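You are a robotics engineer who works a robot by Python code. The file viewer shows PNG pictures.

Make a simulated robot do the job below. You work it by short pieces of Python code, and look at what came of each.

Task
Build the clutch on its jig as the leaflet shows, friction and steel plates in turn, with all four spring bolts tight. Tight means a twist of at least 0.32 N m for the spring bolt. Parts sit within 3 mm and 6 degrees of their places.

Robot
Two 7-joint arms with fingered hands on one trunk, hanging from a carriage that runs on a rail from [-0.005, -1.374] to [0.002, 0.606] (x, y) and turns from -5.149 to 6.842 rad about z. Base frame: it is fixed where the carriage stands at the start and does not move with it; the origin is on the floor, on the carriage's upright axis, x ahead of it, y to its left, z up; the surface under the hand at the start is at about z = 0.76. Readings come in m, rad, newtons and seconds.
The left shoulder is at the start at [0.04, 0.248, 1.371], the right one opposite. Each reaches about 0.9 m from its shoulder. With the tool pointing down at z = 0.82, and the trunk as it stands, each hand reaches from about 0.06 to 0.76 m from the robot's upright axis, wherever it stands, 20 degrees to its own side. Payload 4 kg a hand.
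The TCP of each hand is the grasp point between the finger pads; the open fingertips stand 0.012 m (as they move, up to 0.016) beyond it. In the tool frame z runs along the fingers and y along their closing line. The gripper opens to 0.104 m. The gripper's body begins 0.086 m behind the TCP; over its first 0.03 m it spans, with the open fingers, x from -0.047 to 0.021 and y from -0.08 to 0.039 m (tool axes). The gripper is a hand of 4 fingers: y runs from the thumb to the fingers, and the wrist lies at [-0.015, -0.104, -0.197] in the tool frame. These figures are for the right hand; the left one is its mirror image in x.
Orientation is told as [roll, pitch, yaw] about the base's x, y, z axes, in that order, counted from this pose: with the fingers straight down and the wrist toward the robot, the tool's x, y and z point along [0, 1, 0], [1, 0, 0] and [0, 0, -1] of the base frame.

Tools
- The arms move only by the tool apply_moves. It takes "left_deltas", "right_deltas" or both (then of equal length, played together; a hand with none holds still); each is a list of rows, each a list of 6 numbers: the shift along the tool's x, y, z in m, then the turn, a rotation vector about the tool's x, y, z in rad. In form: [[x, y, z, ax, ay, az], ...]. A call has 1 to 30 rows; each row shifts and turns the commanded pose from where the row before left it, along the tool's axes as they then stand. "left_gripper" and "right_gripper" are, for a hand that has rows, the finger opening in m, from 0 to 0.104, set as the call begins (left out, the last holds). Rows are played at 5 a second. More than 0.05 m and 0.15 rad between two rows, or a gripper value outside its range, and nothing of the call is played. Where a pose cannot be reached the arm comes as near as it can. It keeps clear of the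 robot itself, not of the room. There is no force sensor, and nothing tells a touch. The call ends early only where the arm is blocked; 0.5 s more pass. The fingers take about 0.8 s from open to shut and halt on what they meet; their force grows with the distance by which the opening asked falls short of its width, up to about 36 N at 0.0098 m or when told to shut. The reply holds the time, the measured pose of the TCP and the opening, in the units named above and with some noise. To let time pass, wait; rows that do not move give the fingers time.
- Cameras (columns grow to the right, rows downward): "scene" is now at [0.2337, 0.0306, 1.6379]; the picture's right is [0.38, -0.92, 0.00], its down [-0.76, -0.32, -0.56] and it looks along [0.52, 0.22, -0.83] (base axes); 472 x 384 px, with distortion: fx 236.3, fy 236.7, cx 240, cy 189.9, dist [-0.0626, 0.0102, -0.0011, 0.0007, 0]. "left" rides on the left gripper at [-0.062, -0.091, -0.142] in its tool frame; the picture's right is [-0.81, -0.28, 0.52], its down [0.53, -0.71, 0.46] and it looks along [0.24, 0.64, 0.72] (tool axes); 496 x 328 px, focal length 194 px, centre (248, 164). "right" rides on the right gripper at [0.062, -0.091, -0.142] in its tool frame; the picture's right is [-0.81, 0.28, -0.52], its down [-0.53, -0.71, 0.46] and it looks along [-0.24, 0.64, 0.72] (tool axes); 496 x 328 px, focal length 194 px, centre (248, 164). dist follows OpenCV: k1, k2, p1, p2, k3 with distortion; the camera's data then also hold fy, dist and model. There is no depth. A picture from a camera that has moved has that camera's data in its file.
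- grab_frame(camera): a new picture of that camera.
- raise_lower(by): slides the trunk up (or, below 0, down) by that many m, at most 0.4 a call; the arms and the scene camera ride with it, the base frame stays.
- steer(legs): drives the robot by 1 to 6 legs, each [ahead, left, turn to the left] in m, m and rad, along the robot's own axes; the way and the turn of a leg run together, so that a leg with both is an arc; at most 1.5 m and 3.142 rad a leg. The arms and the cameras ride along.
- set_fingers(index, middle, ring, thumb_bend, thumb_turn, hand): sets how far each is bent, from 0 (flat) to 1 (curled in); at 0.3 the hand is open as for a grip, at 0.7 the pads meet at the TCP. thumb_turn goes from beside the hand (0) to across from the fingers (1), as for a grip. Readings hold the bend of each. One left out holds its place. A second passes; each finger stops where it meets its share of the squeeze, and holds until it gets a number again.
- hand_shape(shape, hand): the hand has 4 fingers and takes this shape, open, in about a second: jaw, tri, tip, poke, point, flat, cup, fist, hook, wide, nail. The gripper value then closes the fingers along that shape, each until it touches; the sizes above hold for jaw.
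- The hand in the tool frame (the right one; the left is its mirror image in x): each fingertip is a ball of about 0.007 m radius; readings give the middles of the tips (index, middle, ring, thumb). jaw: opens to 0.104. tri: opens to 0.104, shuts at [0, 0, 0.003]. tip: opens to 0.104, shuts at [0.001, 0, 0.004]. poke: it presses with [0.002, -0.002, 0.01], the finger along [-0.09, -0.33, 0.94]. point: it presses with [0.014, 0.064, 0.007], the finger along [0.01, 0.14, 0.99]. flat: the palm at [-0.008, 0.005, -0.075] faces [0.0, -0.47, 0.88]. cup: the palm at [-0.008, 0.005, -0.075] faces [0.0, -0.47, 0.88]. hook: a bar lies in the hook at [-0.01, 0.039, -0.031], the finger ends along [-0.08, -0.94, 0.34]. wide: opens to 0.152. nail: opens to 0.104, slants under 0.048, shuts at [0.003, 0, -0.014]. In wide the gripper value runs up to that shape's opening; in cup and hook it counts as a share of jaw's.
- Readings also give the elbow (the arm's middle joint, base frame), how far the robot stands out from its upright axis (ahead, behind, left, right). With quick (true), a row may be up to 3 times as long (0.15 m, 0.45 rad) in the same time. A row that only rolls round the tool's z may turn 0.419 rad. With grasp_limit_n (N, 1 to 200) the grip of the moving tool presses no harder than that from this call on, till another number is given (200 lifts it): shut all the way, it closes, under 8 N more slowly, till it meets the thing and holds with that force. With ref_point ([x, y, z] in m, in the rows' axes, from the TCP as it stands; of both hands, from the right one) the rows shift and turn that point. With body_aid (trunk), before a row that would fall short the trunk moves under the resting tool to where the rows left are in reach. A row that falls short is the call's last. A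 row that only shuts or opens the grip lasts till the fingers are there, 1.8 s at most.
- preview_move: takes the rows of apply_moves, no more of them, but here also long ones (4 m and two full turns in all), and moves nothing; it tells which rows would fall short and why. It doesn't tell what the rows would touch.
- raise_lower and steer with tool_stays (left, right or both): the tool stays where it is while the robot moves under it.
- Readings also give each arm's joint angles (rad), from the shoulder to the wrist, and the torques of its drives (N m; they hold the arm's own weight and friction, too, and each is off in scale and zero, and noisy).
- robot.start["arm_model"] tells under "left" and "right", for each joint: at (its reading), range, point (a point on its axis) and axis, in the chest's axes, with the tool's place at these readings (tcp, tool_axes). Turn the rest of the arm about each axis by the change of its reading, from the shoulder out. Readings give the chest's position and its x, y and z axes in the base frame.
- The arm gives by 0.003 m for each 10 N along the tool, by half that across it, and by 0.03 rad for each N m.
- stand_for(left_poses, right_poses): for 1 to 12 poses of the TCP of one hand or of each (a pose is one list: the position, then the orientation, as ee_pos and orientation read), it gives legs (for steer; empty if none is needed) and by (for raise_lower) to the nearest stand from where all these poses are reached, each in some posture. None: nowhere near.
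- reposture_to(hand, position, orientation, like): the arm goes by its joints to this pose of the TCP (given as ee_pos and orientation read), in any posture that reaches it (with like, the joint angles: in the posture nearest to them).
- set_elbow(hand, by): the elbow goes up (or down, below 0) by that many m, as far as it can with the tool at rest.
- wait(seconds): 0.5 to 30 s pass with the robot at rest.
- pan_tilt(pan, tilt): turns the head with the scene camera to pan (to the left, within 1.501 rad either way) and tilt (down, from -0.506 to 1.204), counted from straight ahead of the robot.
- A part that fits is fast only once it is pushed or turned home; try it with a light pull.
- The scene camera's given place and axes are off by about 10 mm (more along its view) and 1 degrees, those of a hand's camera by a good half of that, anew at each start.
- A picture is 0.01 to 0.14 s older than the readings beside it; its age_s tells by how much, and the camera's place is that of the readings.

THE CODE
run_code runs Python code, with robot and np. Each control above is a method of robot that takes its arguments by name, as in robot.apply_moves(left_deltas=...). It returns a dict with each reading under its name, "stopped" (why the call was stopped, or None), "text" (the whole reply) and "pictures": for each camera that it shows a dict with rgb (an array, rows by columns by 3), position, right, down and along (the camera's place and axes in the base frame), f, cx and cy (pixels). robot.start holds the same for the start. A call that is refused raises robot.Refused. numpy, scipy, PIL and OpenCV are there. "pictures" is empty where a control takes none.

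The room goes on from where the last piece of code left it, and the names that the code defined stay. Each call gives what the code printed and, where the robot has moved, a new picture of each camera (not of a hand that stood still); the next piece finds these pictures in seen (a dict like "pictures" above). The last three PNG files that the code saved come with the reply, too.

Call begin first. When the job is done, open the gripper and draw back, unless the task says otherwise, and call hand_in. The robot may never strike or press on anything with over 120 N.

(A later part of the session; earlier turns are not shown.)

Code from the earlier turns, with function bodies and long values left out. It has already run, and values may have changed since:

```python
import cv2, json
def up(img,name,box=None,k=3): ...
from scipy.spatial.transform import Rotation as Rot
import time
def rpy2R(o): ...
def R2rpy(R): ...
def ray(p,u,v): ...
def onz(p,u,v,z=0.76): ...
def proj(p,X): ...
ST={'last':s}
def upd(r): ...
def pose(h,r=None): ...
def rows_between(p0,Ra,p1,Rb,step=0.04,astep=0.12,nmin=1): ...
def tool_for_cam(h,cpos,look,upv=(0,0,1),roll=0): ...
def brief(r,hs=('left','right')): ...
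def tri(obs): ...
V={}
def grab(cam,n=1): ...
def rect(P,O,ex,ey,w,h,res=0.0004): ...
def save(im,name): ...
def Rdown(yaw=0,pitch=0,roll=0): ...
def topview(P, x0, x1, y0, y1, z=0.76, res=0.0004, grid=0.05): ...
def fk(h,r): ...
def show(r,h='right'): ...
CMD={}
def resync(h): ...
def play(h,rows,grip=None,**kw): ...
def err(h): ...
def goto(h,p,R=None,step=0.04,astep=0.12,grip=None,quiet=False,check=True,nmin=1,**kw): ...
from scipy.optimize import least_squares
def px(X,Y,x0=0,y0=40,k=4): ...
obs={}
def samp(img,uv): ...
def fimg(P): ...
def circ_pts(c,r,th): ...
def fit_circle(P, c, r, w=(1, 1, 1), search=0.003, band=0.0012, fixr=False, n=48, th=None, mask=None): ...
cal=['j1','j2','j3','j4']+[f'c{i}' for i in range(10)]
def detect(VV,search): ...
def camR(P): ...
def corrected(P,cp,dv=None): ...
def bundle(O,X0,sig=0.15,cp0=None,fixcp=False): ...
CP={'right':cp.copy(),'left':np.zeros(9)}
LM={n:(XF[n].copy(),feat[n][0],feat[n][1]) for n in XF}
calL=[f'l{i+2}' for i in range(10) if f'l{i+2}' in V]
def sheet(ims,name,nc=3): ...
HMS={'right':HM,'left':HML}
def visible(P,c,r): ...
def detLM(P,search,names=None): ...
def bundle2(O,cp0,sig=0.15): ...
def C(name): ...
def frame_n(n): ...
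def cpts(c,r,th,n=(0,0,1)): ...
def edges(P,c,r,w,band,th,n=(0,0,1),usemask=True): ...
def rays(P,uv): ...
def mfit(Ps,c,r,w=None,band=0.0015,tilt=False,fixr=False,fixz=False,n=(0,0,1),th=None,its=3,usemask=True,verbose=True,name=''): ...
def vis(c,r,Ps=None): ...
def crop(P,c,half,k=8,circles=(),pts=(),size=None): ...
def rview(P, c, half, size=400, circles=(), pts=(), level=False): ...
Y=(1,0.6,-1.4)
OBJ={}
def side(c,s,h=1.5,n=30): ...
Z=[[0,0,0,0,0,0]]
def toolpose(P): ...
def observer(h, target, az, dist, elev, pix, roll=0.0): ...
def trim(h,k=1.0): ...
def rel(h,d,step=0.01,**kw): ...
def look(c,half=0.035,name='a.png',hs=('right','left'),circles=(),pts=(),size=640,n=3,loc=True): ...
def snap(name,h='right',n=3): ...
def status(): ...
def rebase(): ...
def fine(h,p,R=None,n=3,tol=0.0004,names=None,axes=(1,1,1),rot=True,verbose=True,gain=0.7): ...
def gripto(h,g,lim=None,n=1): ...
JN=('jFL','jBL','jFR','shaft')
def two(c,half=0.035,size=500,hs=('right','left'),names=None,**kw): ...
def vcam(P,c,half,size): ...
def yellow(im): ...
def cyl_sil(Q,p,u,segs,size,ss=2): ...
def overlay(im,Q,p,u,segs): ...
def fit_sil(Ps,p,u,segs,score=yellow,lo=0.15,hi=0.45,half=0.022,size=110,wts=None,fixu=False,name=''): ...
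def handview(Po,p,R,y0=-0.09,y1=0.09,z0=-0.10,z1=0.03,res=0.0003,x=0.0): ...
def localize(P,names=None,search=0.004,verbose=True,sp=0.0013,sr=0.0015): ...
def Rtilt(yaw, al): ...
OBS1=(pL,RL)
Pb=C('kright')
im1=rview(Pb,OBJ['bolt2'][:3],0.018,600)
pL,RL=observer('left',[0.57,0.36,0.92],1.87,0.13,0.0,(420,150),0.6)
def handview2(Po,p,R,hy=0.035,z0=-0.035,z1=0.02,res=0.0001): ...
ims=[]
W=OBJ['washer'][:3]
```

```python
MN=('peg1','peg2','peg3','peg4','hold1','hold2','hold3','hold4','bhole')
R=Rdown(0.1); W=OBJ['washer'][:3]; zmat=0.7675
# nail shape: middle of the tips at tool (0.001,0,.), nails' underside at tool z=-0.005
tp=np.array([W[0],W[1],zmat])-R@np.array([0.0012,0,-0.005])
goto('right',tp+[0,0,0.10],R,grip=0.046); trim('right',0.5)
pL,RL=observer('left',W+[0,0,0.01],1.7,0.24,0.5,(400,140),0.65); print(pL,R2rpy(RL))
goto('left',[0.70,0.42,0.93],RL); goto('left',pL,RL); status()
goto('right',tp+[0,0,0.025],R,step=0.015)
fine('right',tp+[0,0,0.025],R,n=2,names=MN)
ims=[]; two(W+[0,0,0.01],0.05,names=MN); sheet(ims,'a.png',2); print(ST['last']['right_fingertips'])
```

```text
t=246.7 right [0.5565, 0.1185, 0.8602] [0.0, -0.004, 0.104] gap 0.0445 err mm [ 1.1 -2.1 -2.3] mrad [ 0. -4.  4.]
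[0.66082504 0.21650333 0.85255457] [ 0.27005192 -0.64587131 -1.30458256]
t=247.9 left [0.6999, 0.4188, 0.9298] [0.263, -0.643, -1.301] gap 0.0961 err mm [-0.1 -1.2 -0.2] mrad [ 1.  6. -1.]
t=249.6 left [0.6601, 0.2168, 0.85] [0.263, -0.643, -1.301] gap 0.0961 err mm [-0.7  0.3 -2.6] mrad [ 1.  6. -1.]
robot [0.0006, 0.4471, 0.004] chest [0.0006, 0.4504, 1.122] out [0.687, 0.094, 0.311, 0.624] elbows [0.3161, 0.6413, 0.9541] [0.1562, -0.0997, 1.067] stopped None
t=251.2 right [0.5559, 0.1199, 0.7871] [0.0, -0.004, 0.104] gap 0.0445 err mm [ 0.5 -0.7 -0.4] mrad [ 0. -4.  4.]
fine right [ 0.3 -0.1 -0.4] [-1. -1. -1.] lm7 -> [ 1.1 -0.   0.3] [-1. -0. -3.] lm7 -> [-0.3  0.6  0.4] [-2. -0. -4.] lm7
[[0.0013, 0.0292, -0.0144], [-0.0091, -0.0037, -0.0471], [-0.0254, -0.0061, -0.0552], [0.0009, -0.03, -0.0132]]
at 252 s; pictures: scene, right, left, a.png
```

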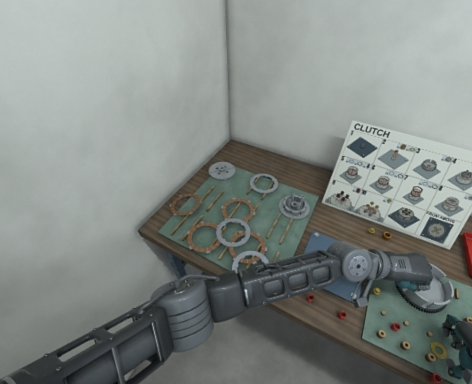

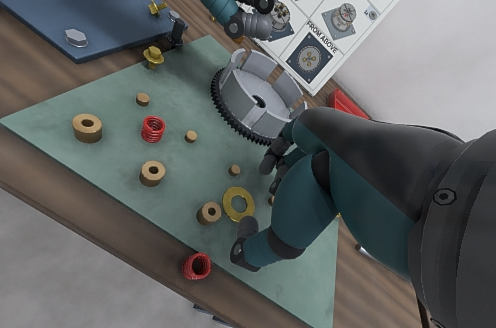

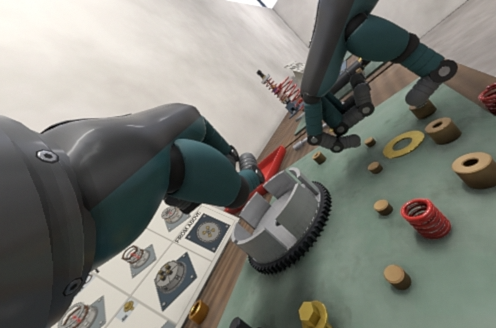

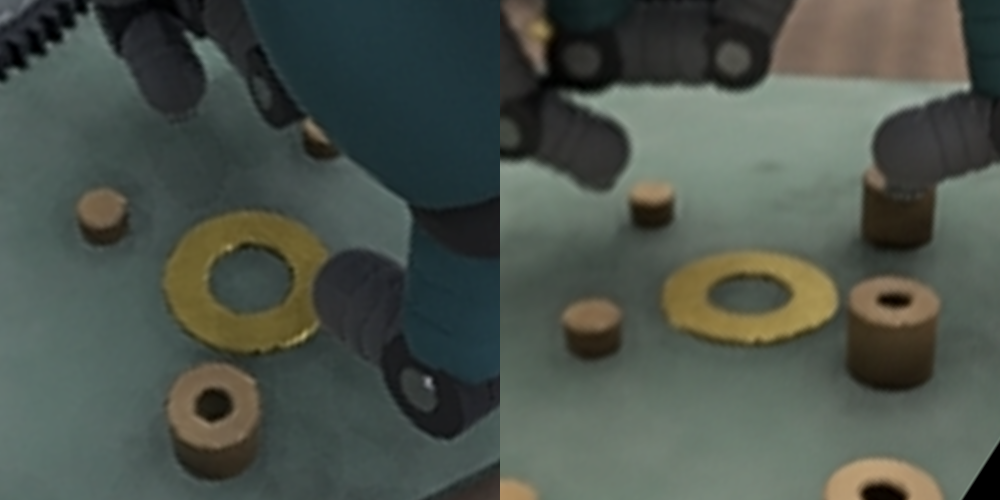

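```python
R=Rdown(0.22); tp=np.array([W[0],W[1],zmat])-R@np.array([0.0012,0,-0.005])
goto('right',CMD['right'][0],Rot.from_rotvec([0,0,0.12]).as_matrix()@CMD['right'][1])
fine('right',tp+[0,0,0.022],R,n=2,names=MN)
rel('right',[0,0,-0.017],0.005)
fine('right',tp+[0,0,0.005],R,n=2,names=MN)
ims=[]; two(W+[-0.01,0,0.005],0.06,names=MN,size=600)
def torq(h='right',n=6):
    return np.mean([upd(robot.wait(seconds=0.5))[h+'_joint torques'] for i in range(n)],0)
for i in range(4):
    rel('right',[0,0,-0.0015],quiet=True); P=snap('t','right',2); localize(P,MN,verbose=False); p,Rr=toolpose(P)
    print('cmd',CMD['right'][0].round(4),'cam',p.round(4),np.array(ST['last']['right_fingertips'])[[0,3]].tolist(),ST['last']['right_joint torques'])
two(W+[-0.01,0,0.005],0.06,names=MN,size=600); sheet(ims,'a.png',2)
```

```text
t=253.3 right [0.5558, 0.1207, 0.7875] [-0.003, 0.001, 0.216] gap 0.0445 err mm [-0.6  0.2  0.1] mrad [-3.  0. -4.]
fine right [-0.2  0.3 -2.4] [ 1. -4.  5.] lm7 -> [ 1.2  0.4 -0.4] [ 1. -4.  5.] lm7 -> [ 0.3 -0.2  0.3] [ 2. -4.  5.] lm7
t=255.7 right [0.5567, 0.1214, 0.7688] [-0.003, 0.001, 0.216] gap 0.0445 err mm [-0.4  0.5  0.4] mrad [-3.  0. -4.]
fine right [-0.5 -0.1  0. ] [ 1. -5.  5.] lm5 -> [-0.2 -0.5  0.1] [ 2. -5.  6.] lm5 -> [ 0.4 -0.2 -0.7] [ 1. -5. -4.] lm5
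cmd [0.5565 0.1205 0.767 ] cam [0.555  0.1206 0.7675] [[0.0013, 0.0292, -0.0144], [0.0009, -0.03, -0.0132]] [11.75, 6.37, 8.8, 1.9, -0.28, 0.57, 0.12]
cmd [0.5565 0.1205 0.7655] cam [0.5551 0.1199 0.7662] [[0.0013, 0.0292, -0.0144], [0.0009, -0.03, -0.0132]] [12.51, 7.18, 8.87, 1.83, -0.17, 0.47, 0.03]
cmd [0.5565 0.1205 0.764 ] cam [0.5551 0.1196 0.7652] [[0.0013, 0.0292, -0.0144], [0.0009, -0.03, -0.0132]] [11.66, 6.46, 8.7, 2.18, -0.32, 0.45, 0.12]
cmd [0.5565 0.1205 0.7625] cam [0.5549 0.1203 0.7634] [[0.0013, 0.0292, -0.0144], [0.0009, -0.03, -0.0132]] [11.74, 6.53, 8.76, 1.83, -0.29, 0.59, 0.11]
at 259 s; pictures: scene, right, a.png
```

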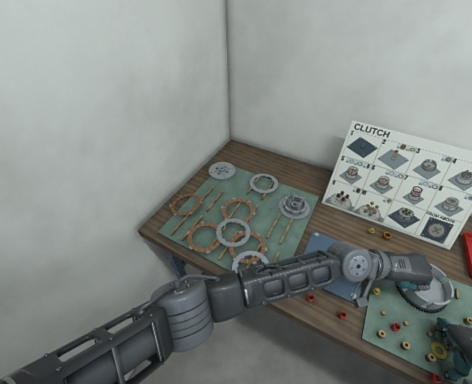

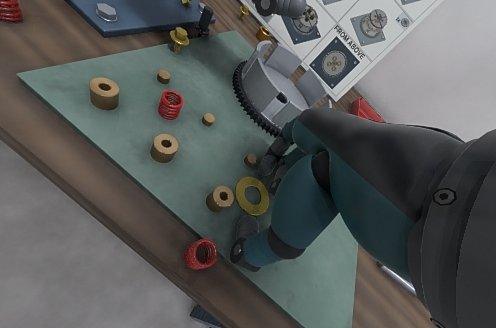

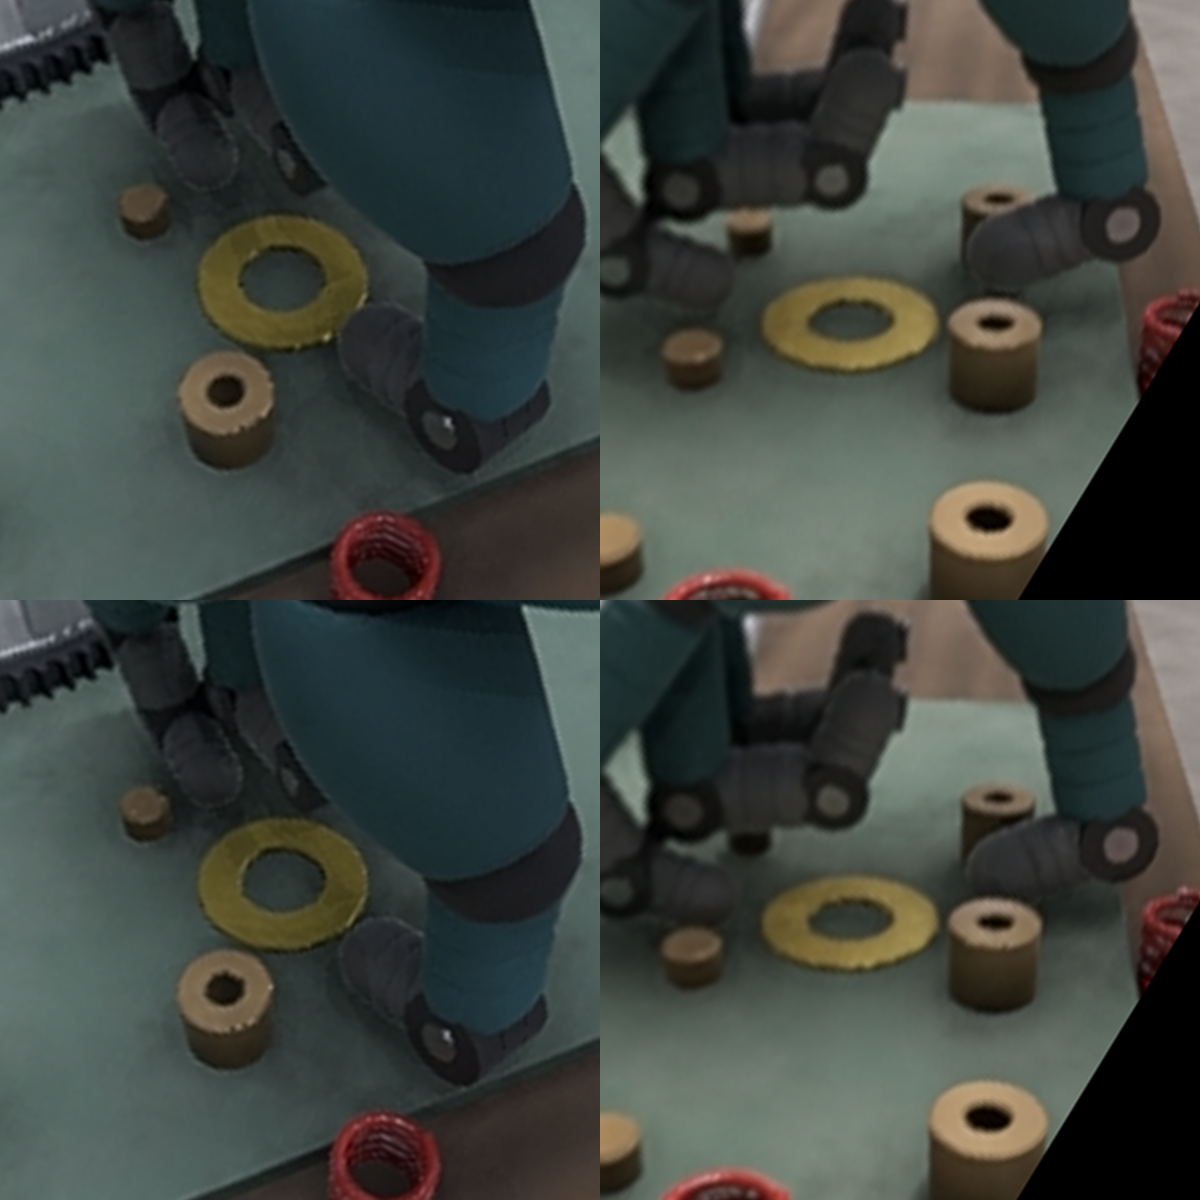

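```python
def probe(h,d,n,names=None,stop=None):
    for i in range(n):
        rel(h,d,quiet=True); P=snap('t'+h,h,2); localize(P,names,verbose=False); p,Rr=toolpose(P)
        print('cmd',CMD[h][0].round(4),'cam',p.round(4),'lm',P['nlm'],'gap',ST['last'][h+'_finger_gap'],np.array(ST['last'][h+'_fingertips'])[[0,3]].tolist(),ST['last'][h+'_joint torques'][:4])
    return p
probe('right',[0,0,-0.001],3,MN)
ims=[]; two(W+[0,0,0.005],0.04,names=MN,size=700); sheet(ims,'a.png',2)
```

```text
cmd [0.5565 0.1205 0.7615] cam [0.5548 0.1203 0.7626] lm 5 gap 0.0444 [[0.0013, 0.0292, -0.0144], [0.0009, -0.03, -0.0132]] [11.37, 6.77, 8.37, 1.88]
cmd [0.5565 0.1205 0.7605] cam [0.5551 0.1202 0.762 ] lm 5 gap 0.0445 [[0.0013, 0.0292, -0.0144], [0.0009, -0.03, -0.0132]] [10.07, 6.33, 7.43, 1.17]
cmd [0.5565 0.1205 0.7595] cam [0.5561 0.1199 0.7616] lm 5 gap 0.0457 [[0.0013, 0.0292, -0.0144], [0.0011, -0.0302, -0.0149]] [9.9, 7.56, 7.15, 1.54]
at 261 s; pictures: scene, a.png
```

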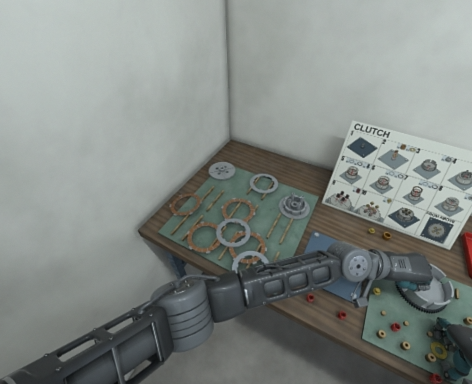

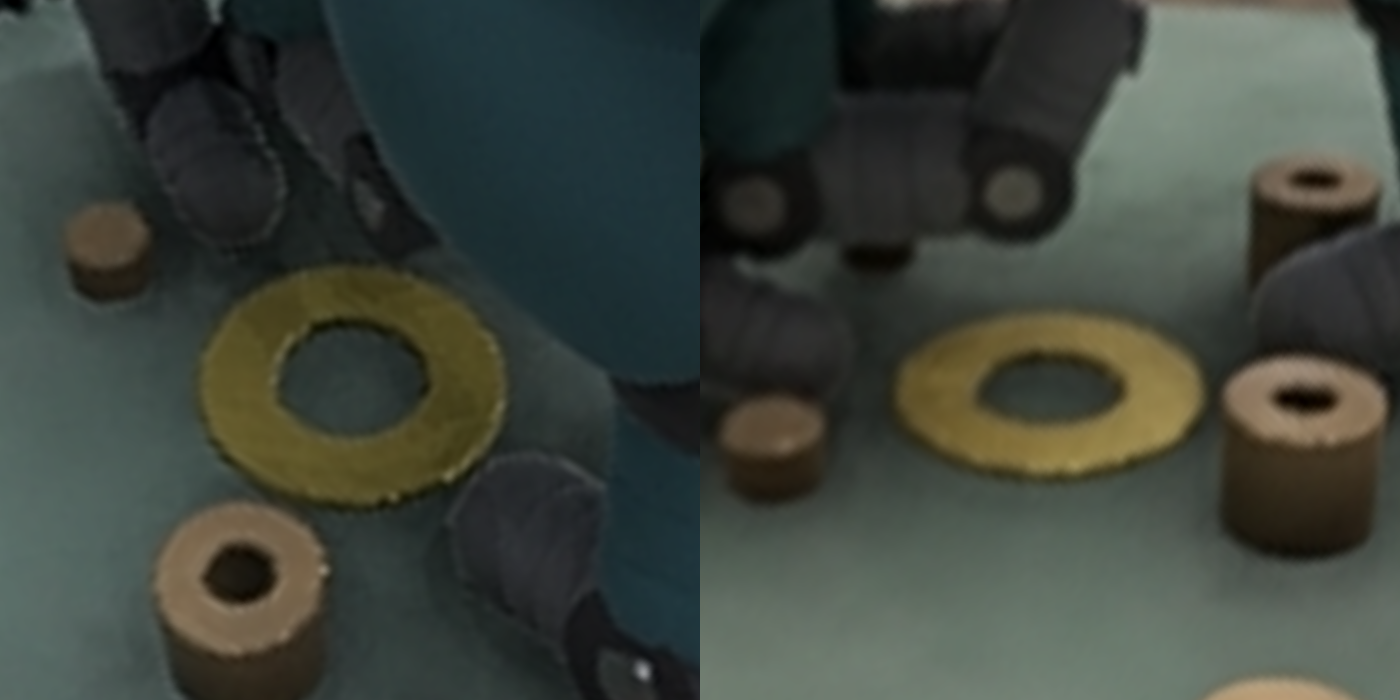

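```python
gripto('right',0.0,5)
ims=[]; two(W+[0,0,0.005],0.035,names=MN,size=600)
r=upd(robot.wait(seconds=0.5)); print(r['right_finger_gap'])
rel('right',[0,0,0.016],0.008); print(ST['last']['right_fingertips'])
two(W+[0,0,0.015],0.035,names=MN,size=600); sheet(ims,'a.png',2)
```

```text
t=261.6 grip right 0.0 -> gap 0.037 tips [[0.0015, 0.023, -0.0149], [-0.0091, -0.0037, -0.0471], [-0.0254, -0.0061, -0.0552], [0.0017, -0.0244, -0.0143]]
0.029
t=263.2 right [0.5558, 0.1195, 0.7748] [-0.003, 0.001, 0.223] gap 0.0286 err mm [-0.7 -1.  -0.7] mrad [-5.  4. -1.]
[[0.0019, 0.021, -0.0129], [-0.0088, -0.0032, -0.0538], [-0.0251, -0.0058, -0.0619], [0.0016, -0.0239, -0.0145]]
at 263 s; pictures: scene, right, a.png
```

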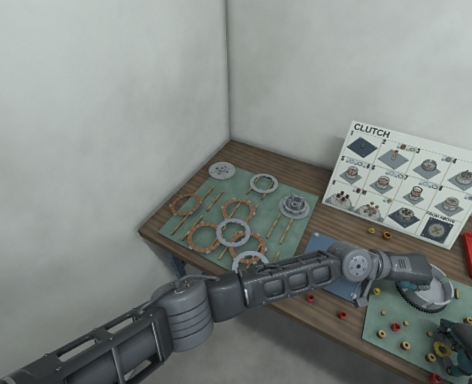

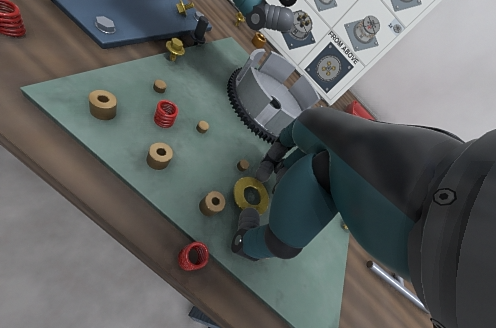

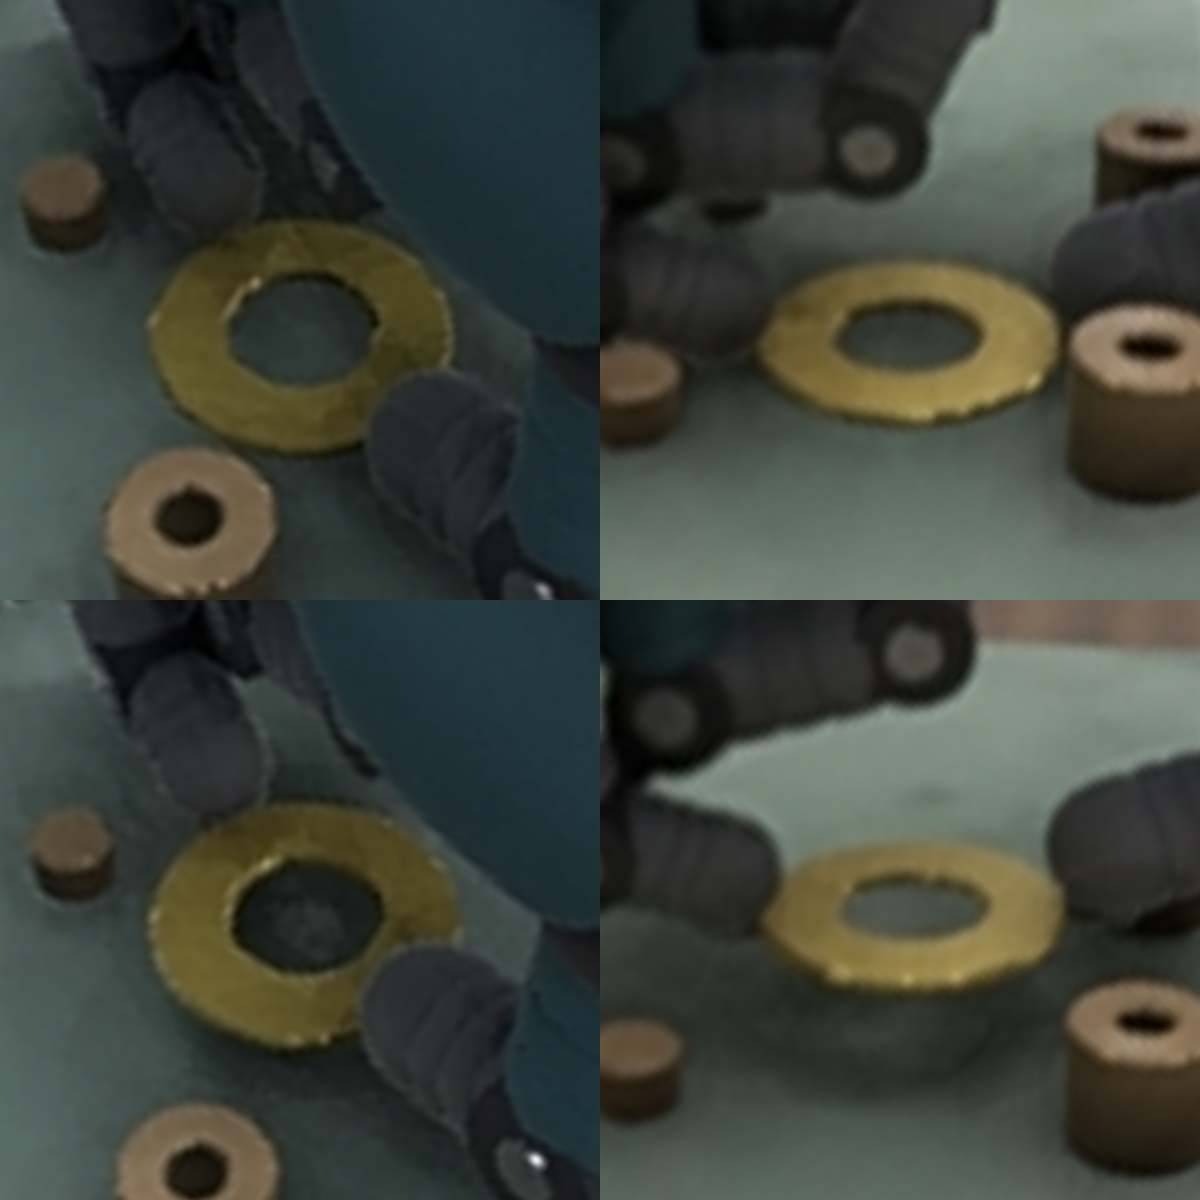

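```python
def inhand(Qs,h,c0,r_,w,**kw):
    P=V['k'+h]; p,Rr=toolpose(P); x=mfit(list(Qs),p+Rr@np.array(c0),r_,w,usemask=False,**kw)
    n=np.array([x[4],x[5],1]); n/=np.linalg.norm(n); ct=Rr.T@(x[:3]-p); print('  in hand',(ct*1000).round(1),'axis',(Rr.T@n).round(3)); return x,ct,Rr.T@n
Q={h:C('k'+h) for h in ('right','left')}
x,ct,nt=inhand(Q.values(),'right',[0.001,-0.001,-0.006],0.0177,Y,tilt=True,fixr=True,band=0.003,name='washer')
rel('right',[0,0,0.04],0.01)
goto('left',[0.70,0.42,0.93],None); goto('left',*OBS1)
R=Rdown(0.0); SH=LM['shaft'][0]
goto('right',[0.56,0.13,0.86],Rdown(0.2),step=0.02)
tp=SH+[0,0,0.008]-R@ct
goto('right',tp+[0,0,0.04],R,step=0.025); trim('right',0.5)
goto('right',tp,R,step=0.01)
fine('right',tp,R,n=2,names=JN)
ims=[]; Q=two(SH,0.035,names=JN,size=600)
x,ct,nt=inhand(Q.values(),'right',ct,0.0177,Y,tilt=True,fixr=True,band=0.003,name='washer'); print('off',(x[:3]-SH)*1000)
sheet(ims,'a.png',2)
```

```text
washer c [0.5536 0.122  0.7827] r 0.0177 tilt [-0.016  0.039] views 2 pts 111 inl 0.8 rms 0.18
  in hand [ 2.9 -1.4 -7.1] axis [ 0.041 -0.012 -0.999]
t=264.5 right [0.5566, 0.12, 0.8156] [-0.003, 0.001, 0.223] gap 0.0286 err mm [ 0.1 -0.5  0.1] mrad [-5.  4. -1.]
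t=266.2 left [0.6999, 0.4188, 0.9285] [0.267, -0.643, -1.306] gap 0.0961 err mm [-0.1 -1.2 -1.5] mrad [ 2.  3. -3.]
t=267.6 left [0.7762, 0.5327, 0.8752] [0.152, -0.486, -0.994] gap 0.0961 err mm [-0.   0.8 -4.4] mrad [-1.  3. -6.]
t=268.6 right [0.5598, 0.1287, 0.8613] [-0.003, 0.002, 0.2] gap 0.0286 err mm [-0.2 -1.3  1.3] mrad [-3.  1.  0.]
t=271.4 right [0.6659, 0.3994, 0.8561] [-0.001, -0.001, -0.001] gap 0.0286 err mm [-0.7 -1.3 -0.7] mrad [-1. -1. -1.]
t=272.6 right [0.6671, 0.4008, 0.8163] [0.001, -0.001, -0.001] gap 0.0286 err mm [ 0.5  0.1 -0.5] mrad [ 1. -1. -1.]
fine right [-0.7 -0.   0.8] [-0. -0.  2.] lm1 -> [ 0.3  0.6 -0.1] [-3.  3.  2.] lm3 -> [0.3 0.1 0.1] [-2.  2.  2.] lm1
washer c [0.6657 0.4032 0.8232] r 0.0177 tilt [0.026 0.035] views 2 pts 63 inl 0.83 rms 0.18
  in hand [ 2.7 -0.6 -5.6] axis [ 0.037  0.027 -0.999]
off [ 0.51845891 -0.372522    7.31076157]
at 274 s; pictures: scene, right, left, a.png
```

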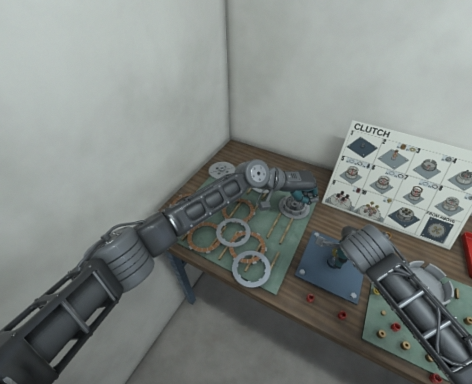

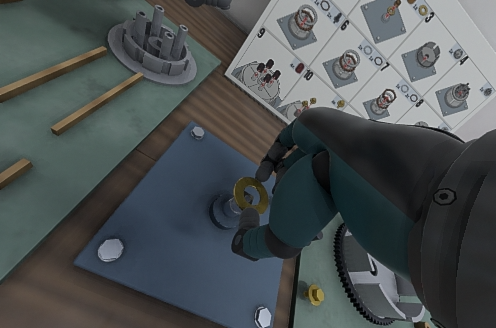

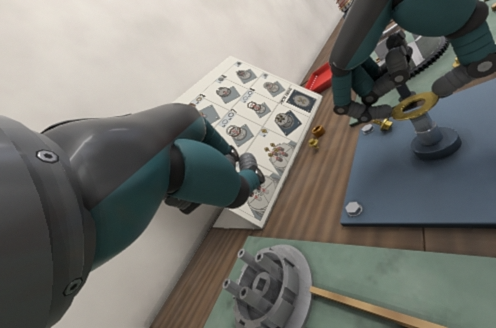

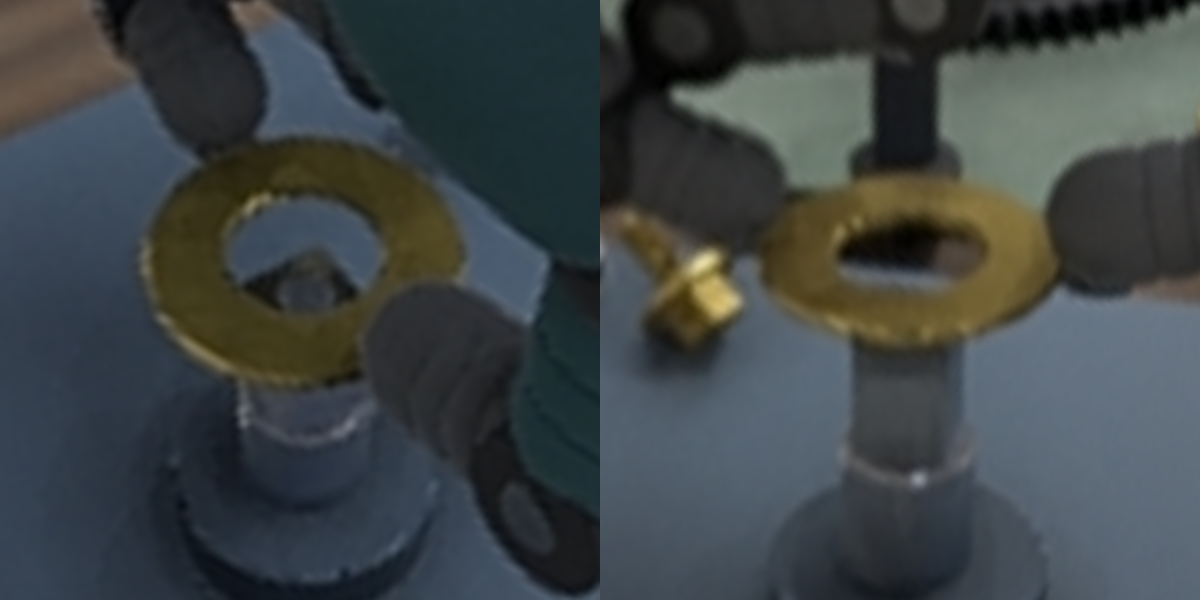

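```python
Ps=[C(v) for v in ('j1','j2','c3','c4','c5','c6','l2','l3','l10','l11','l8')]
ims=[]
for n in ('jFL','jBL','jBR','jFR'):
    X=LM[n][0]; L=[topview(P,X[0]-0.015,X[0]+0.015,X[1]-0.015,X[1]+0.015,X[2],0.0001,0)[:300,:300].astype(float) for P in Ps if visible(P,X,0.012)]
    ims.append(np.mean(L,0).astype(np.uint8))
sheet(ims,'a.png',4)
L=np.array([topview(P,0.56,0.77,0.30,0.51,0.768,0.0002,0).astype(float) for P in Ps]); L[L==0]=np.nan
save(np.nan_to_num(np.nanmedian(L,0)).astype(np.uint8),'b.png')
```

```text
at 274 s; pictures: a.png, b.png
```

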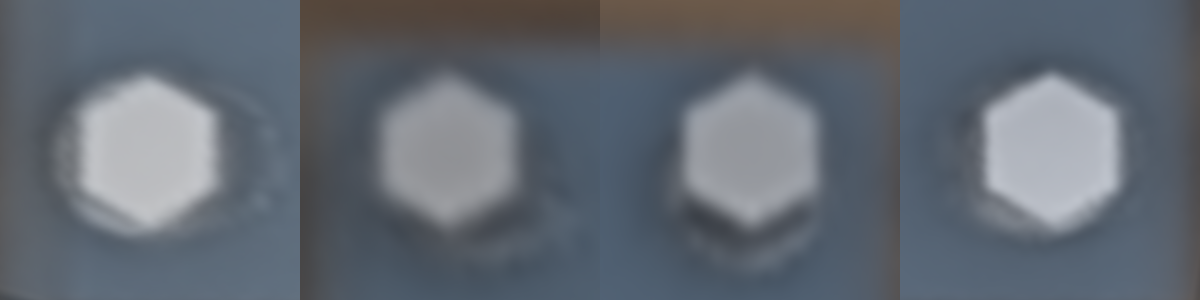

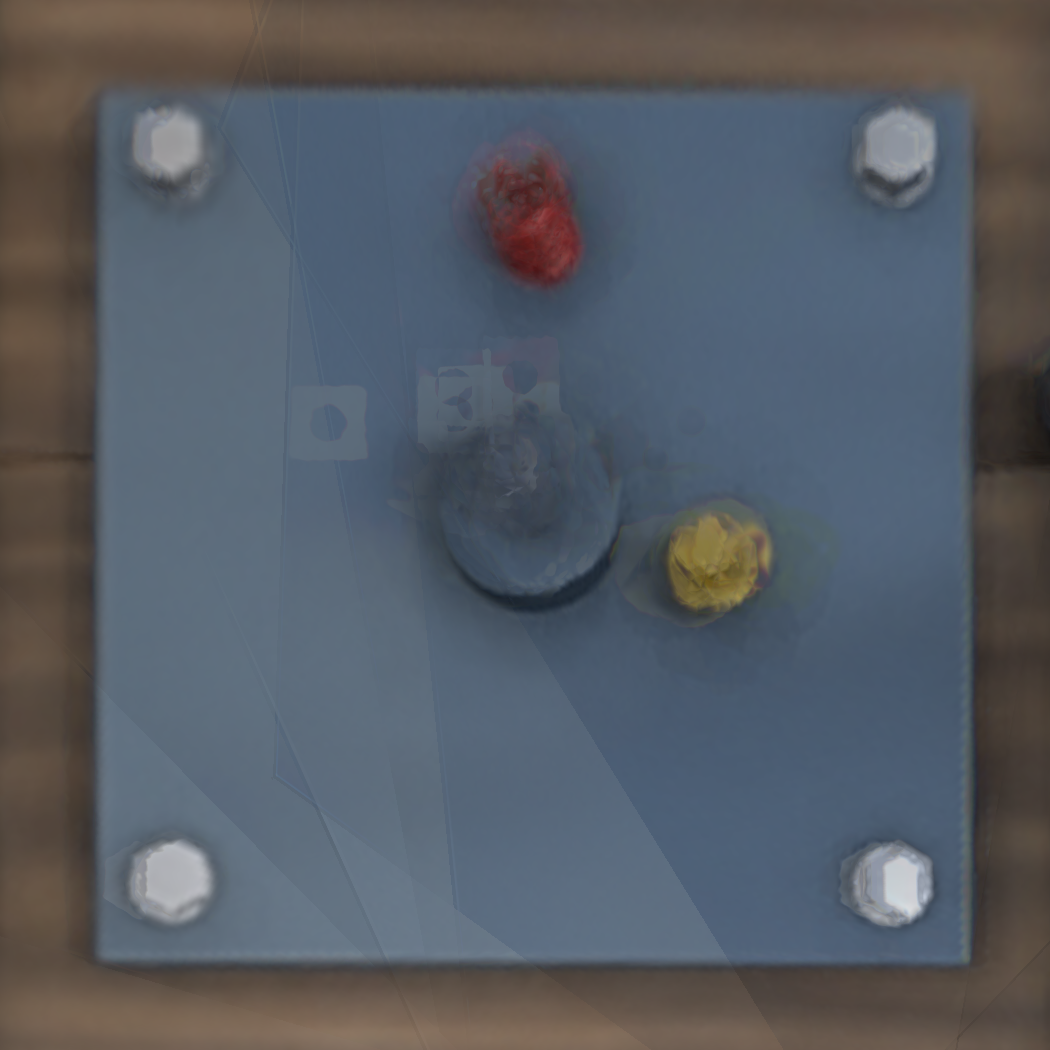

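```python
def seg_meas(P,S,band,ds=0.002):
    A,B,n=S['A'],S['B'],S['n']; o=P['position']; out=(o-0.5*(A+B))@n
    if S['mode']=='in' and out>-0.002: return None
    if S['mode']=='out' and out<0.02: return None
    m=max(2,int(np.linalg.norm(B-A)/S.get('ds',ds))); t=(np.arange(m)+0.5)/m; X=A+np.outer(t,B-A)
    dep=(X-o)@P['along']; X=X[dep>0.04]
    if len(X)==0: return None
    uv0=proj(P,X); ok=(uv0[:,0]>5)&(uv0[:,0]<490)&(uv0[:,1]>5)&(uv0[:,1]<322)
    X=X[ok]; uv0=uv0[ok]
    if len(X)==0: return None
    ok=HMS[P['hand']][uv0[:,1].astype(int),uv0[:,0].astype(int)]==0; X=X[ok]; uv0=uv0[ok]
    if len(X)==0: return None
    tg=proj(P,X+(B-A)/np.linalg.norm(B-A)*0.001)-uv0; tg/=np.linalg.norm(tg,axis=1)[:,None]
    nr=np.stack([tg[:,1],-tg[:,0]],1); sg=np.sign(((proj(P,X+n*0.001)-uv0)*nr).sum(1)); nr*=sg[:,None]
    rs=np.arange(-band,band+1e-9,0.2); uv=uv0[:,None]+rs[None,:,None]*nr[:,None]
    pr=(samp(fimg(P),uv.reshape(-1,2))@np.array(S['w'],float)).reshape(len(X),-1)
    gr=-(pr[:,2:]-pr[:,:-2])/0.4; k=gr.argmax(1); gm=gr.max(1); i=np.arange(len(X))
    ok=(k>0)&(k<gr.shape[1]-1)&(gm>S.get('gmin',8))
    kk=np.clip(k,1,gr.shape[1]-2); den=gr[i,kk-1]-2*gr[i,kk]+gr[i,kk+1]
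    off=np.where(den<0,0.5*(gr[i,kk-1]-gr[i,kk+1])/np.where(den<0,den,1),0)
    e=uv0+(rs[kk+1]+off*0.2)[:,None]*nr
    if ok.sum()==0: return None
    return X[ok],e[ok],nr[ok]
def seg_fit(S,Ps,fitz=True,fitrot=True,bands=(3,1.5)):
    for band in bands:
        M=[(P,seg_meas(P,S,band)) for P in Ps]; M=[(P,m) for P,m in M if m is not None]
        if sum(len(m[0]) for _,m in M)<6: return None
        mid=0.5*(S['A']+S['B']); L=np.linalg.norm(S['B']-S['A']); t=(S['B']-S['A'])/L
        def dX(X,x): return X+np.outer(x[0]+fitrot*x[1]*((X-mid)@t)/L,S['n'])+fitz*x[2]*np.array([0,0,1.])
        def res(x): return np.concatenate([((proj(P,dX(m[0],x))-m[1])*m[2]).sum(1) for P,m in M]+[x/0.002])
        so=least_squares(res,np.zeros(3),loss='cauchy',f_scale=0.2,x_scale=0.001)
        S['A'],S['B']=dX(np.array([S['A'],S['B']]),so.x)
    return len(M),len(so.fun),float(np.median(np.abs(so.fun)).round(2))
SEG=[]
def add_rect(name,x0,x1,y0,y1,z,win,wout,inset=0.004):
    for A,B,n in (((x0,y0+inset),(x0,y1-inset),(-1,0)),((x1,y0+inset),(x1,y1-inset),(1,0)),((x0+inset,y0),(x1-inset,y0),(0,-1)),((x0+inset,y1),(x1-inset,y1),(0,1))):
        for mode,w in (('in',win),('out',wout)):
            S=dict(name=name,A=np.array([*A,z]),B=np.array([*B,z]),n=np.array([*n,0.]),w=w,mode=mode,ds=0.004)
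            f=seg_fit(S,ALLW); print(name,n,mode,f,S['A'].round(4),S['B'].round(4))
            if f and f[0]>=3 and f[2]<0.3: SEG.append(S)
ALLW=[C(v) for v in cal+calL]
add_rect('plate',0.5775,0.7520,0.3160,0.4905,0.768,(-1,0,1),(0.3,0.5,0.7))
add_rect('rmat',0.4985,0.774,-0.0145,0.2905,0.7675,(-1,1,0),(0.3,0.7,0.3))
for n in ('jFL','jBL','jBR','jFR'):
    X=LM[n][0]
    for k in range(6):
        a=np.pi/6+k*np.pi/3; nn=np.array([np.cos(a),np.sin(a),0]); t=np.array([-nn[1],nn[0],0])
        S=dict(name=n,A=X+0.0066*nn-0.0026*t,B=X+0.0066*nn+0.0026*t,n=nn,w=(0.5,0.4,0.1),mode='any',ds=0.0013)
        f=seg_fit(S,ALLW,fitz=False,fitrot=False,bands=(1.5,1.0)); print(n,k,f,round((S['A']-X)@nn*1000,2),end='; '); SEG.append(S)
    print()
```

```text
plate (-1, 0) in (4, 149, 0.08) [0.5771 0.32   0.7676] [0.5773 0.4865 0.7676]
plate (-1, 0) out (12, 298, 0.09) [0.5776 0.32   0.7658] [0.5781 0.4865 0.7658]
plate (1, 0) in (22, 775, 0.09) [0.7525 0.32   0.7671] [0.7533 0.4865 0.7671]
plate (1, 0) out None [0.752 0.32  0.768] [0.752  0.4865 0.768 ]
plate (0, -1) in (10, 410, 0.1) [0.5815 0.316  0.7669] [0.748  0.3155 0.7669]
plate (0, -1) out (12, 462, 0.1) [0.5815 0.3162 0.7668] [0.748  0.3156 0.7668]
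plate (0, 1) in (14, 336, 0.11) [0.5815 0.4915 0.7674] [0.748  0.4908 0.7674]
plate (0, 1) out (2, 85, 0.05) [0.5815 0.4905 0.7652] [0.748  0.4901 0.7652]
rmat (-1, 0) in (10, 402, 0.17) [ 0.4981 -0.0105  0.7656] [0.4994 0.2865 0.7656]
rmat (-1, 0) out None [ 0.4985 -0.0105  0.7675] [0.4985 0.2865 0.7675]
rmat (1, 0) in (23, 781, 0.13) [ 0.7735 -0.0105  0.7673] [0.7748 0.2865 0.7673]
rmat (1, 0) out None [ 0.774  -0.0105  0.7675] [0.774  0.2865 0.7675]
rmat (0, -1) in (16, 478, 0.14) [ 0.5025 -0.0167  0.7666] [ 0.77   -0.0177  0.7666]
rmat (0, -1) out None [ 0.5025 -0.0145  0.7675] [ 0.77   -0.0145  0.7675]
rmat (0, 1) in (13, 560, 0.15) [0.5025 0.2922 0.7669] [0.77   0.2912 0.7669]
rmat (0, 1) out (11, 563, 0.09) [0.5025 0.292  0.7667] [0.77   0.2909 0.7667]
jFL 0 (8, 33, 0.04) 6.74; jFL 1 (9, 39, 0.1) 6.86; jFL 2 (8, 31, 0.14) 6.62; jFL 3 (9, 37, 0.14) 6.65; jFL 4 (9, 34, 0.18) 6.47; jFL 5 (7, 30, 0.15) 6.56; 
jBL 0 (14, 59, 0.06) 6.71; jBL 1 (14, 57, 0.09) 6.81; jBL 2 (14, 59, 0.11) 6.75; jBL 3 (14, 59, 0.07) 6.71; jBL 4 (14, 59, 0.1) 6.58; jBL 5 (14, 59, 0.12) 6.55; 
jBR 0 (22, 91, 0.09) 6.63; jBR 1 (22, 91, 0.07) 6.63; jBR 2 (22, 91, 0.1) 6.7; jBR 3 (22, 91, 0.09) 6.77; jBR 4 (22, 89, 0.1) 6.69; jBR 5 (22, 91, 0.09) 6.66; 
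jFR 0 (20, 76, 0.14) 6.8; jFR 1 (19, 76, 0.11) 6.53; jFR 2 (20, 80, 0.15) 6.47; jFR 3 (20, 70, 0.13) 6.63; jFR 4 (22, 83, 0.13) 6.77; jFR 5 (21, 81, 0.12) 6.75;
at 274 s; pictures: none, as the robot has not moved
```

```python
S=dict(name='plate',A=np.array([0.5815,0.4912,0.7668]),B=np.array([0.748,0.4906,0.7668]),n=np.array([0,1,0.]),w=(0.3,0.5,0.7),mode='out',ds=0.004); 
x=seg_fit(S,ALLW,fitz=False); print(x,S['A'],S['B']); SEG.append(S)
SKIP={'washer','jFL','jBL','jBR','jFR'}
def localize(P,names=None,search=0.003,verbose=True,sp=0.0015,sr=0.002,extra=None):
    h=P['hand']; d=np.zeros(6); so=None; o=[]; M=[]
    lms=[n for n in LM if n not in SKIP]
    for it,band in enumerate((5,2.5,1.4)):
        Q=corrected(P,CP[h],d)
        M=[(S,seg_meas(Q,S,band if S['name'][0]!='j' else min(band,2.0))) for S in SEG if (it>0 or S['name'][0]!='j') and S['name'] not in SKIPS]; M=[(S,m) for S,m in M if m is not None]
        if it<2: o=detLM(Q,search if it==0 else 0.001,lms)
        if not M and not o: break
        X=np.array([LM[n][0] for n,_ in o]).reshape(-1,3); uv=np.array([u for _,u in o]).reshape(-1,2)
        if M:
            XE=np.vstack([m[0] for _,m in M]); E=np.vstack([m[1] for _,m in M]); N=np.vstack([m[2] for _,m in M])
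            wt=np.concatenate([np.full(len(m[0]),min(1,np.sqrt(6/len(m[0])))) for _,m in M])
        sc=(4,2,1.5)[it]
        def rho(e): return np.sign(e)*sc*np.sqrt(np.log1p((e/sc)**2))
        def res(d):
            Q=corrected(P,CP[h],d); out=[d[:3]/sp,d[3:]/sr]
            if len(o): out.append(rho((proj(Q,X)-uv).ravel()/0.12))
            if M: out.append(wt*rho(((proj(Q,XE)-E)*N).sum(1)/0.2))
            return np.concatenate(out)
        so=least_squares(res,d,x_scale=0.001); d=so.x
    P['dv']=d; P['nlm']=len(o)+len(M)//3
    P['sd']=np.sqrt(np.diag(np.linalg.inv(so.jac.T@so.jac))) if so is not None else np.full(6,sp)
    if verbose: print('loc',h,[n for n,_ in o],len(M),'dv',(d*1000).round(1),'sd',(P['sd']*1000).round(2),'med res',np.median(np.abs(so.fun[6:])).round(2) if so is not None else None)
    return C(P)
SKIPS=set()
for v in ('j1','c6','l3'):
    P=dict(V[v]); print((P['dv']*1000).round(1)); localize(P)
t0=time.time()
Q={h:localize(V['k'+h]) for h in ('right','left')}; print(time.time()-t0)
x,ct,nt=inhand(Q.values(),'right',ct,0.0177,Y,tilt=True,fixr=True,band=0.002,name='washer'); print('off',(x[:3]-SH)*1000)
n_=(x[4],x[5],1)
save(np.hstack([rview(P,SH,0.03,700,circles=[(x[:3],0.0177,n_),(x[:3],0.009,n_),(np.array([SH[0],SH[1],0.7967]),0.0085),(np.array([SH[0],SH[1],0.7784]),0.0178)]) for P in Q.values()]),'a.png')
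```

```text
(2, 85, 0.04) [0.5815     0.49086131 0.7668    ] [0.748      0.49039655 0.7668    ]
[ 0.1  0.3  0.4 -0.1 -0.2  0.2]
loc right ['peg1', 'shaft'] 24 dv [-0.4  0.4  0.7  0.  -1.2 -0.5] sd [0.14 0.08 0.11 0.45 1.11 0.4 ] med res 0.23
[ 0.2 -0.1  0.5  0.3 -0.3  0.7]
loc right ['hold1', 'peg1', 'peg2', 'shaft'] 30 dv [ 0.1 -0.2  0.6  0.4 -0.7  0.8] sd [0.12 0.08 0.09 0.38 0.75 0.26] med res 0.23
[-1.   1.9 -0.4  0.4 -0.1  0.4]
loc left ['shaft'] 29 dv [-1.3  2.  -0.5 -0.1 -1.5  1. ] sd [0.16 0.16 0.17 0.94 0.98 0.34] med res 0.23
loc right [] 21 dv [ 0.5 -1.2 -0.4  3.3 -1.4  0.8] sd [0.07 0.08 0.08 1.2  1.14 0.47] med res 0.42
loc left ['shaft'] 17 dv [-0.6 -1.9  1.8 -0.3 -3.1  0. ] sd [0.22 0.2  0.37 1.21 1.07 0.92] med res 0.56
0.34699559211730957
washer c [0.666  0.4035 0.8229] r 0.0177 tilt [0.056 0.042] views 2 pts 89 inl 0.76 rms 0.19
  in hand [ 2.9 -0.5 -6. ] axis [ 0.047  0.059 -0.997]
off [ 0.79118517 -0.15935599  7.06878851]
at 274 s; pictures: a.png
```

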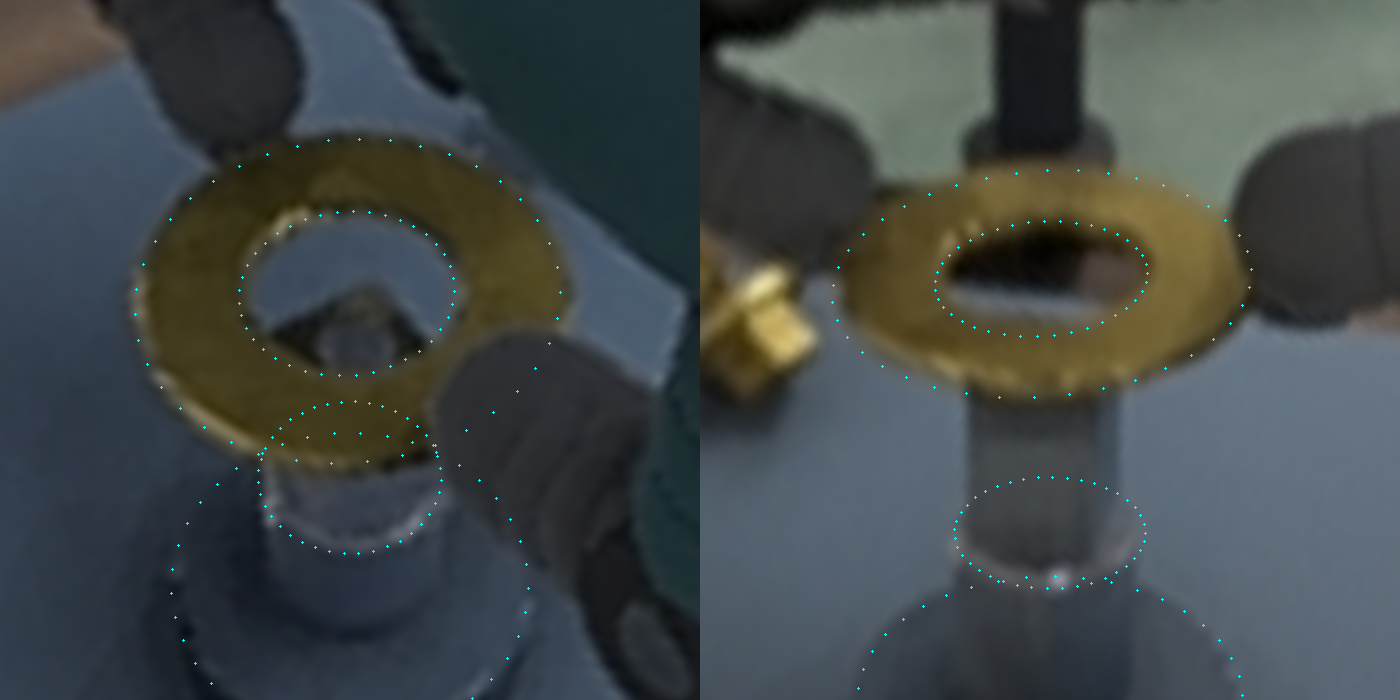

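```python
p0=toolpose(V['kright'])[0]; tp=p0+[-0.0002,0,0]
rel('right',[0,0,-0.005],0.003); fine('right',tp+[0,0,-0.005],None,n=2,tol=0.0003)
ims=[]; two(SH,0.03,size=500)
rel('right',[0,0,-0.006],0.0015)
Q=two(SH,0.03,size=500); print(toolpose(V['kright'])[0]-tp, ST['last']['right_joint torques'])
sheet(ims,'a.png',2)
```

```text
t=274.3 right [0.6665, 0.4016, 0.8113] [0.001, -0.001, -0.001] gap 0.0286 err mm [ 0.2  0.5 -0.9] mrad [ 1. -1. -1.]
fine right [ 0.2 -1.  -0.5] [0. 0. 0.] lm6 -> [ 0.1 -0.8  0.3] [0. 0. 0.] lm7 -> [0.6 0.  0. ] [0. 0. 0.] lm8
t=276.4 right [0.6666, 0.4011, 0.805] [0.001, -0.001, -0.001] gap 0.0286 err mm [ 0.1  1.2 -1.1] mrad [ 1. -1. -1.]
[ 0.0003993  -0.00052812 -0.01126551] [18.73, -0.8, 7.77, 3.37, -0.61, 0.38, 0.11]
at 276 s; pictures: scene, right, a.png
```

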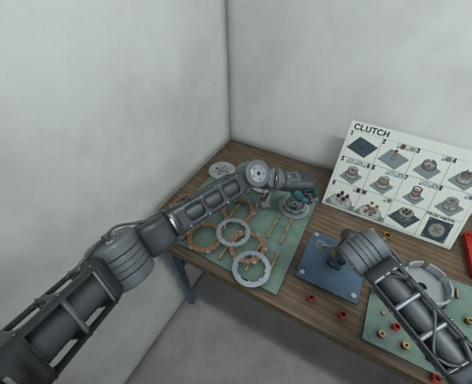

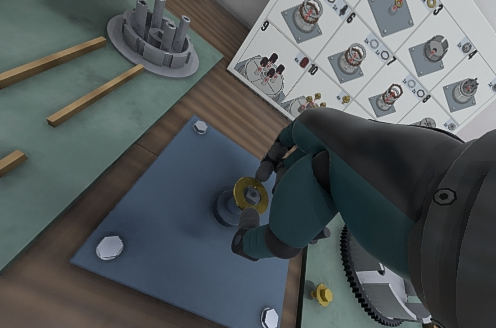

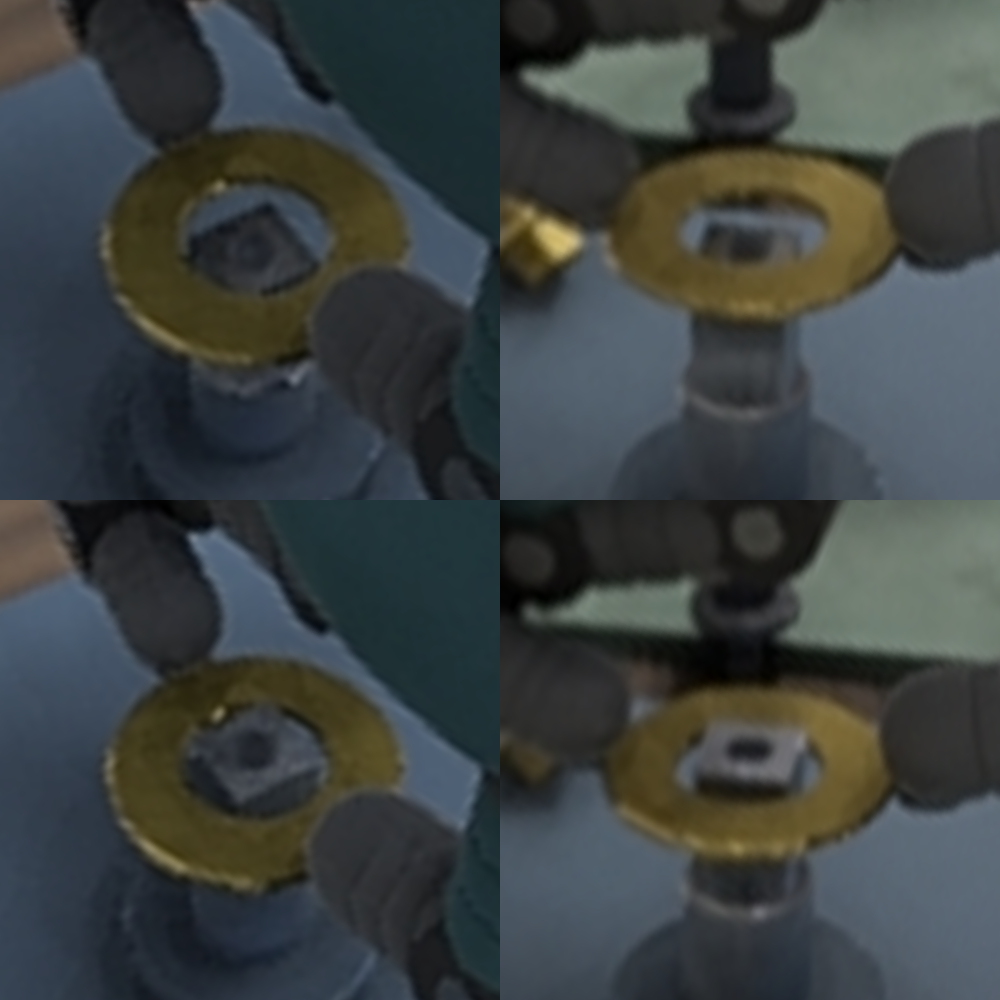

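```python
rel('right',[0,0,-0.008],0.002)
ims=[]; two(SH-[0,0,0.015],0.035,size=500)
gripto('right',0.046,n=3)
two(SH-[0,0,0.015],0.035,size=500)
rel('right',[0,0,0.05],0.01)
Q=two(SH-[0,0,0.02],0.035,size=500); sheet(ims,'a.png',2)
```

```text
t=277.5 right [0.6666, 0.4011, 0.7975] [0.001, -0.001, -0.001] gap 0.0286 err mm [ 0.1  1.2 -0.6] mrad [ 1. -1. -1.]
t=278.9 grip right 0.046 -> gap 0.0442 tips [[0.0013, 0.0303, -0.0132], [-0.0092, -0.0036, -0.0486], [-0.0254, -0.0071, -0.0566], [0.0003, -0.0308, -0.0136]]
t=280.3 right [0.667, 0.401, 0.848] [0.001, -0.003, -0.001] gap 0.0442 err mm [ 0.5  1.1 -0.1] mrad [ 1. -3. -1.]
at 280 s; pictures: scene, right, a.png
```

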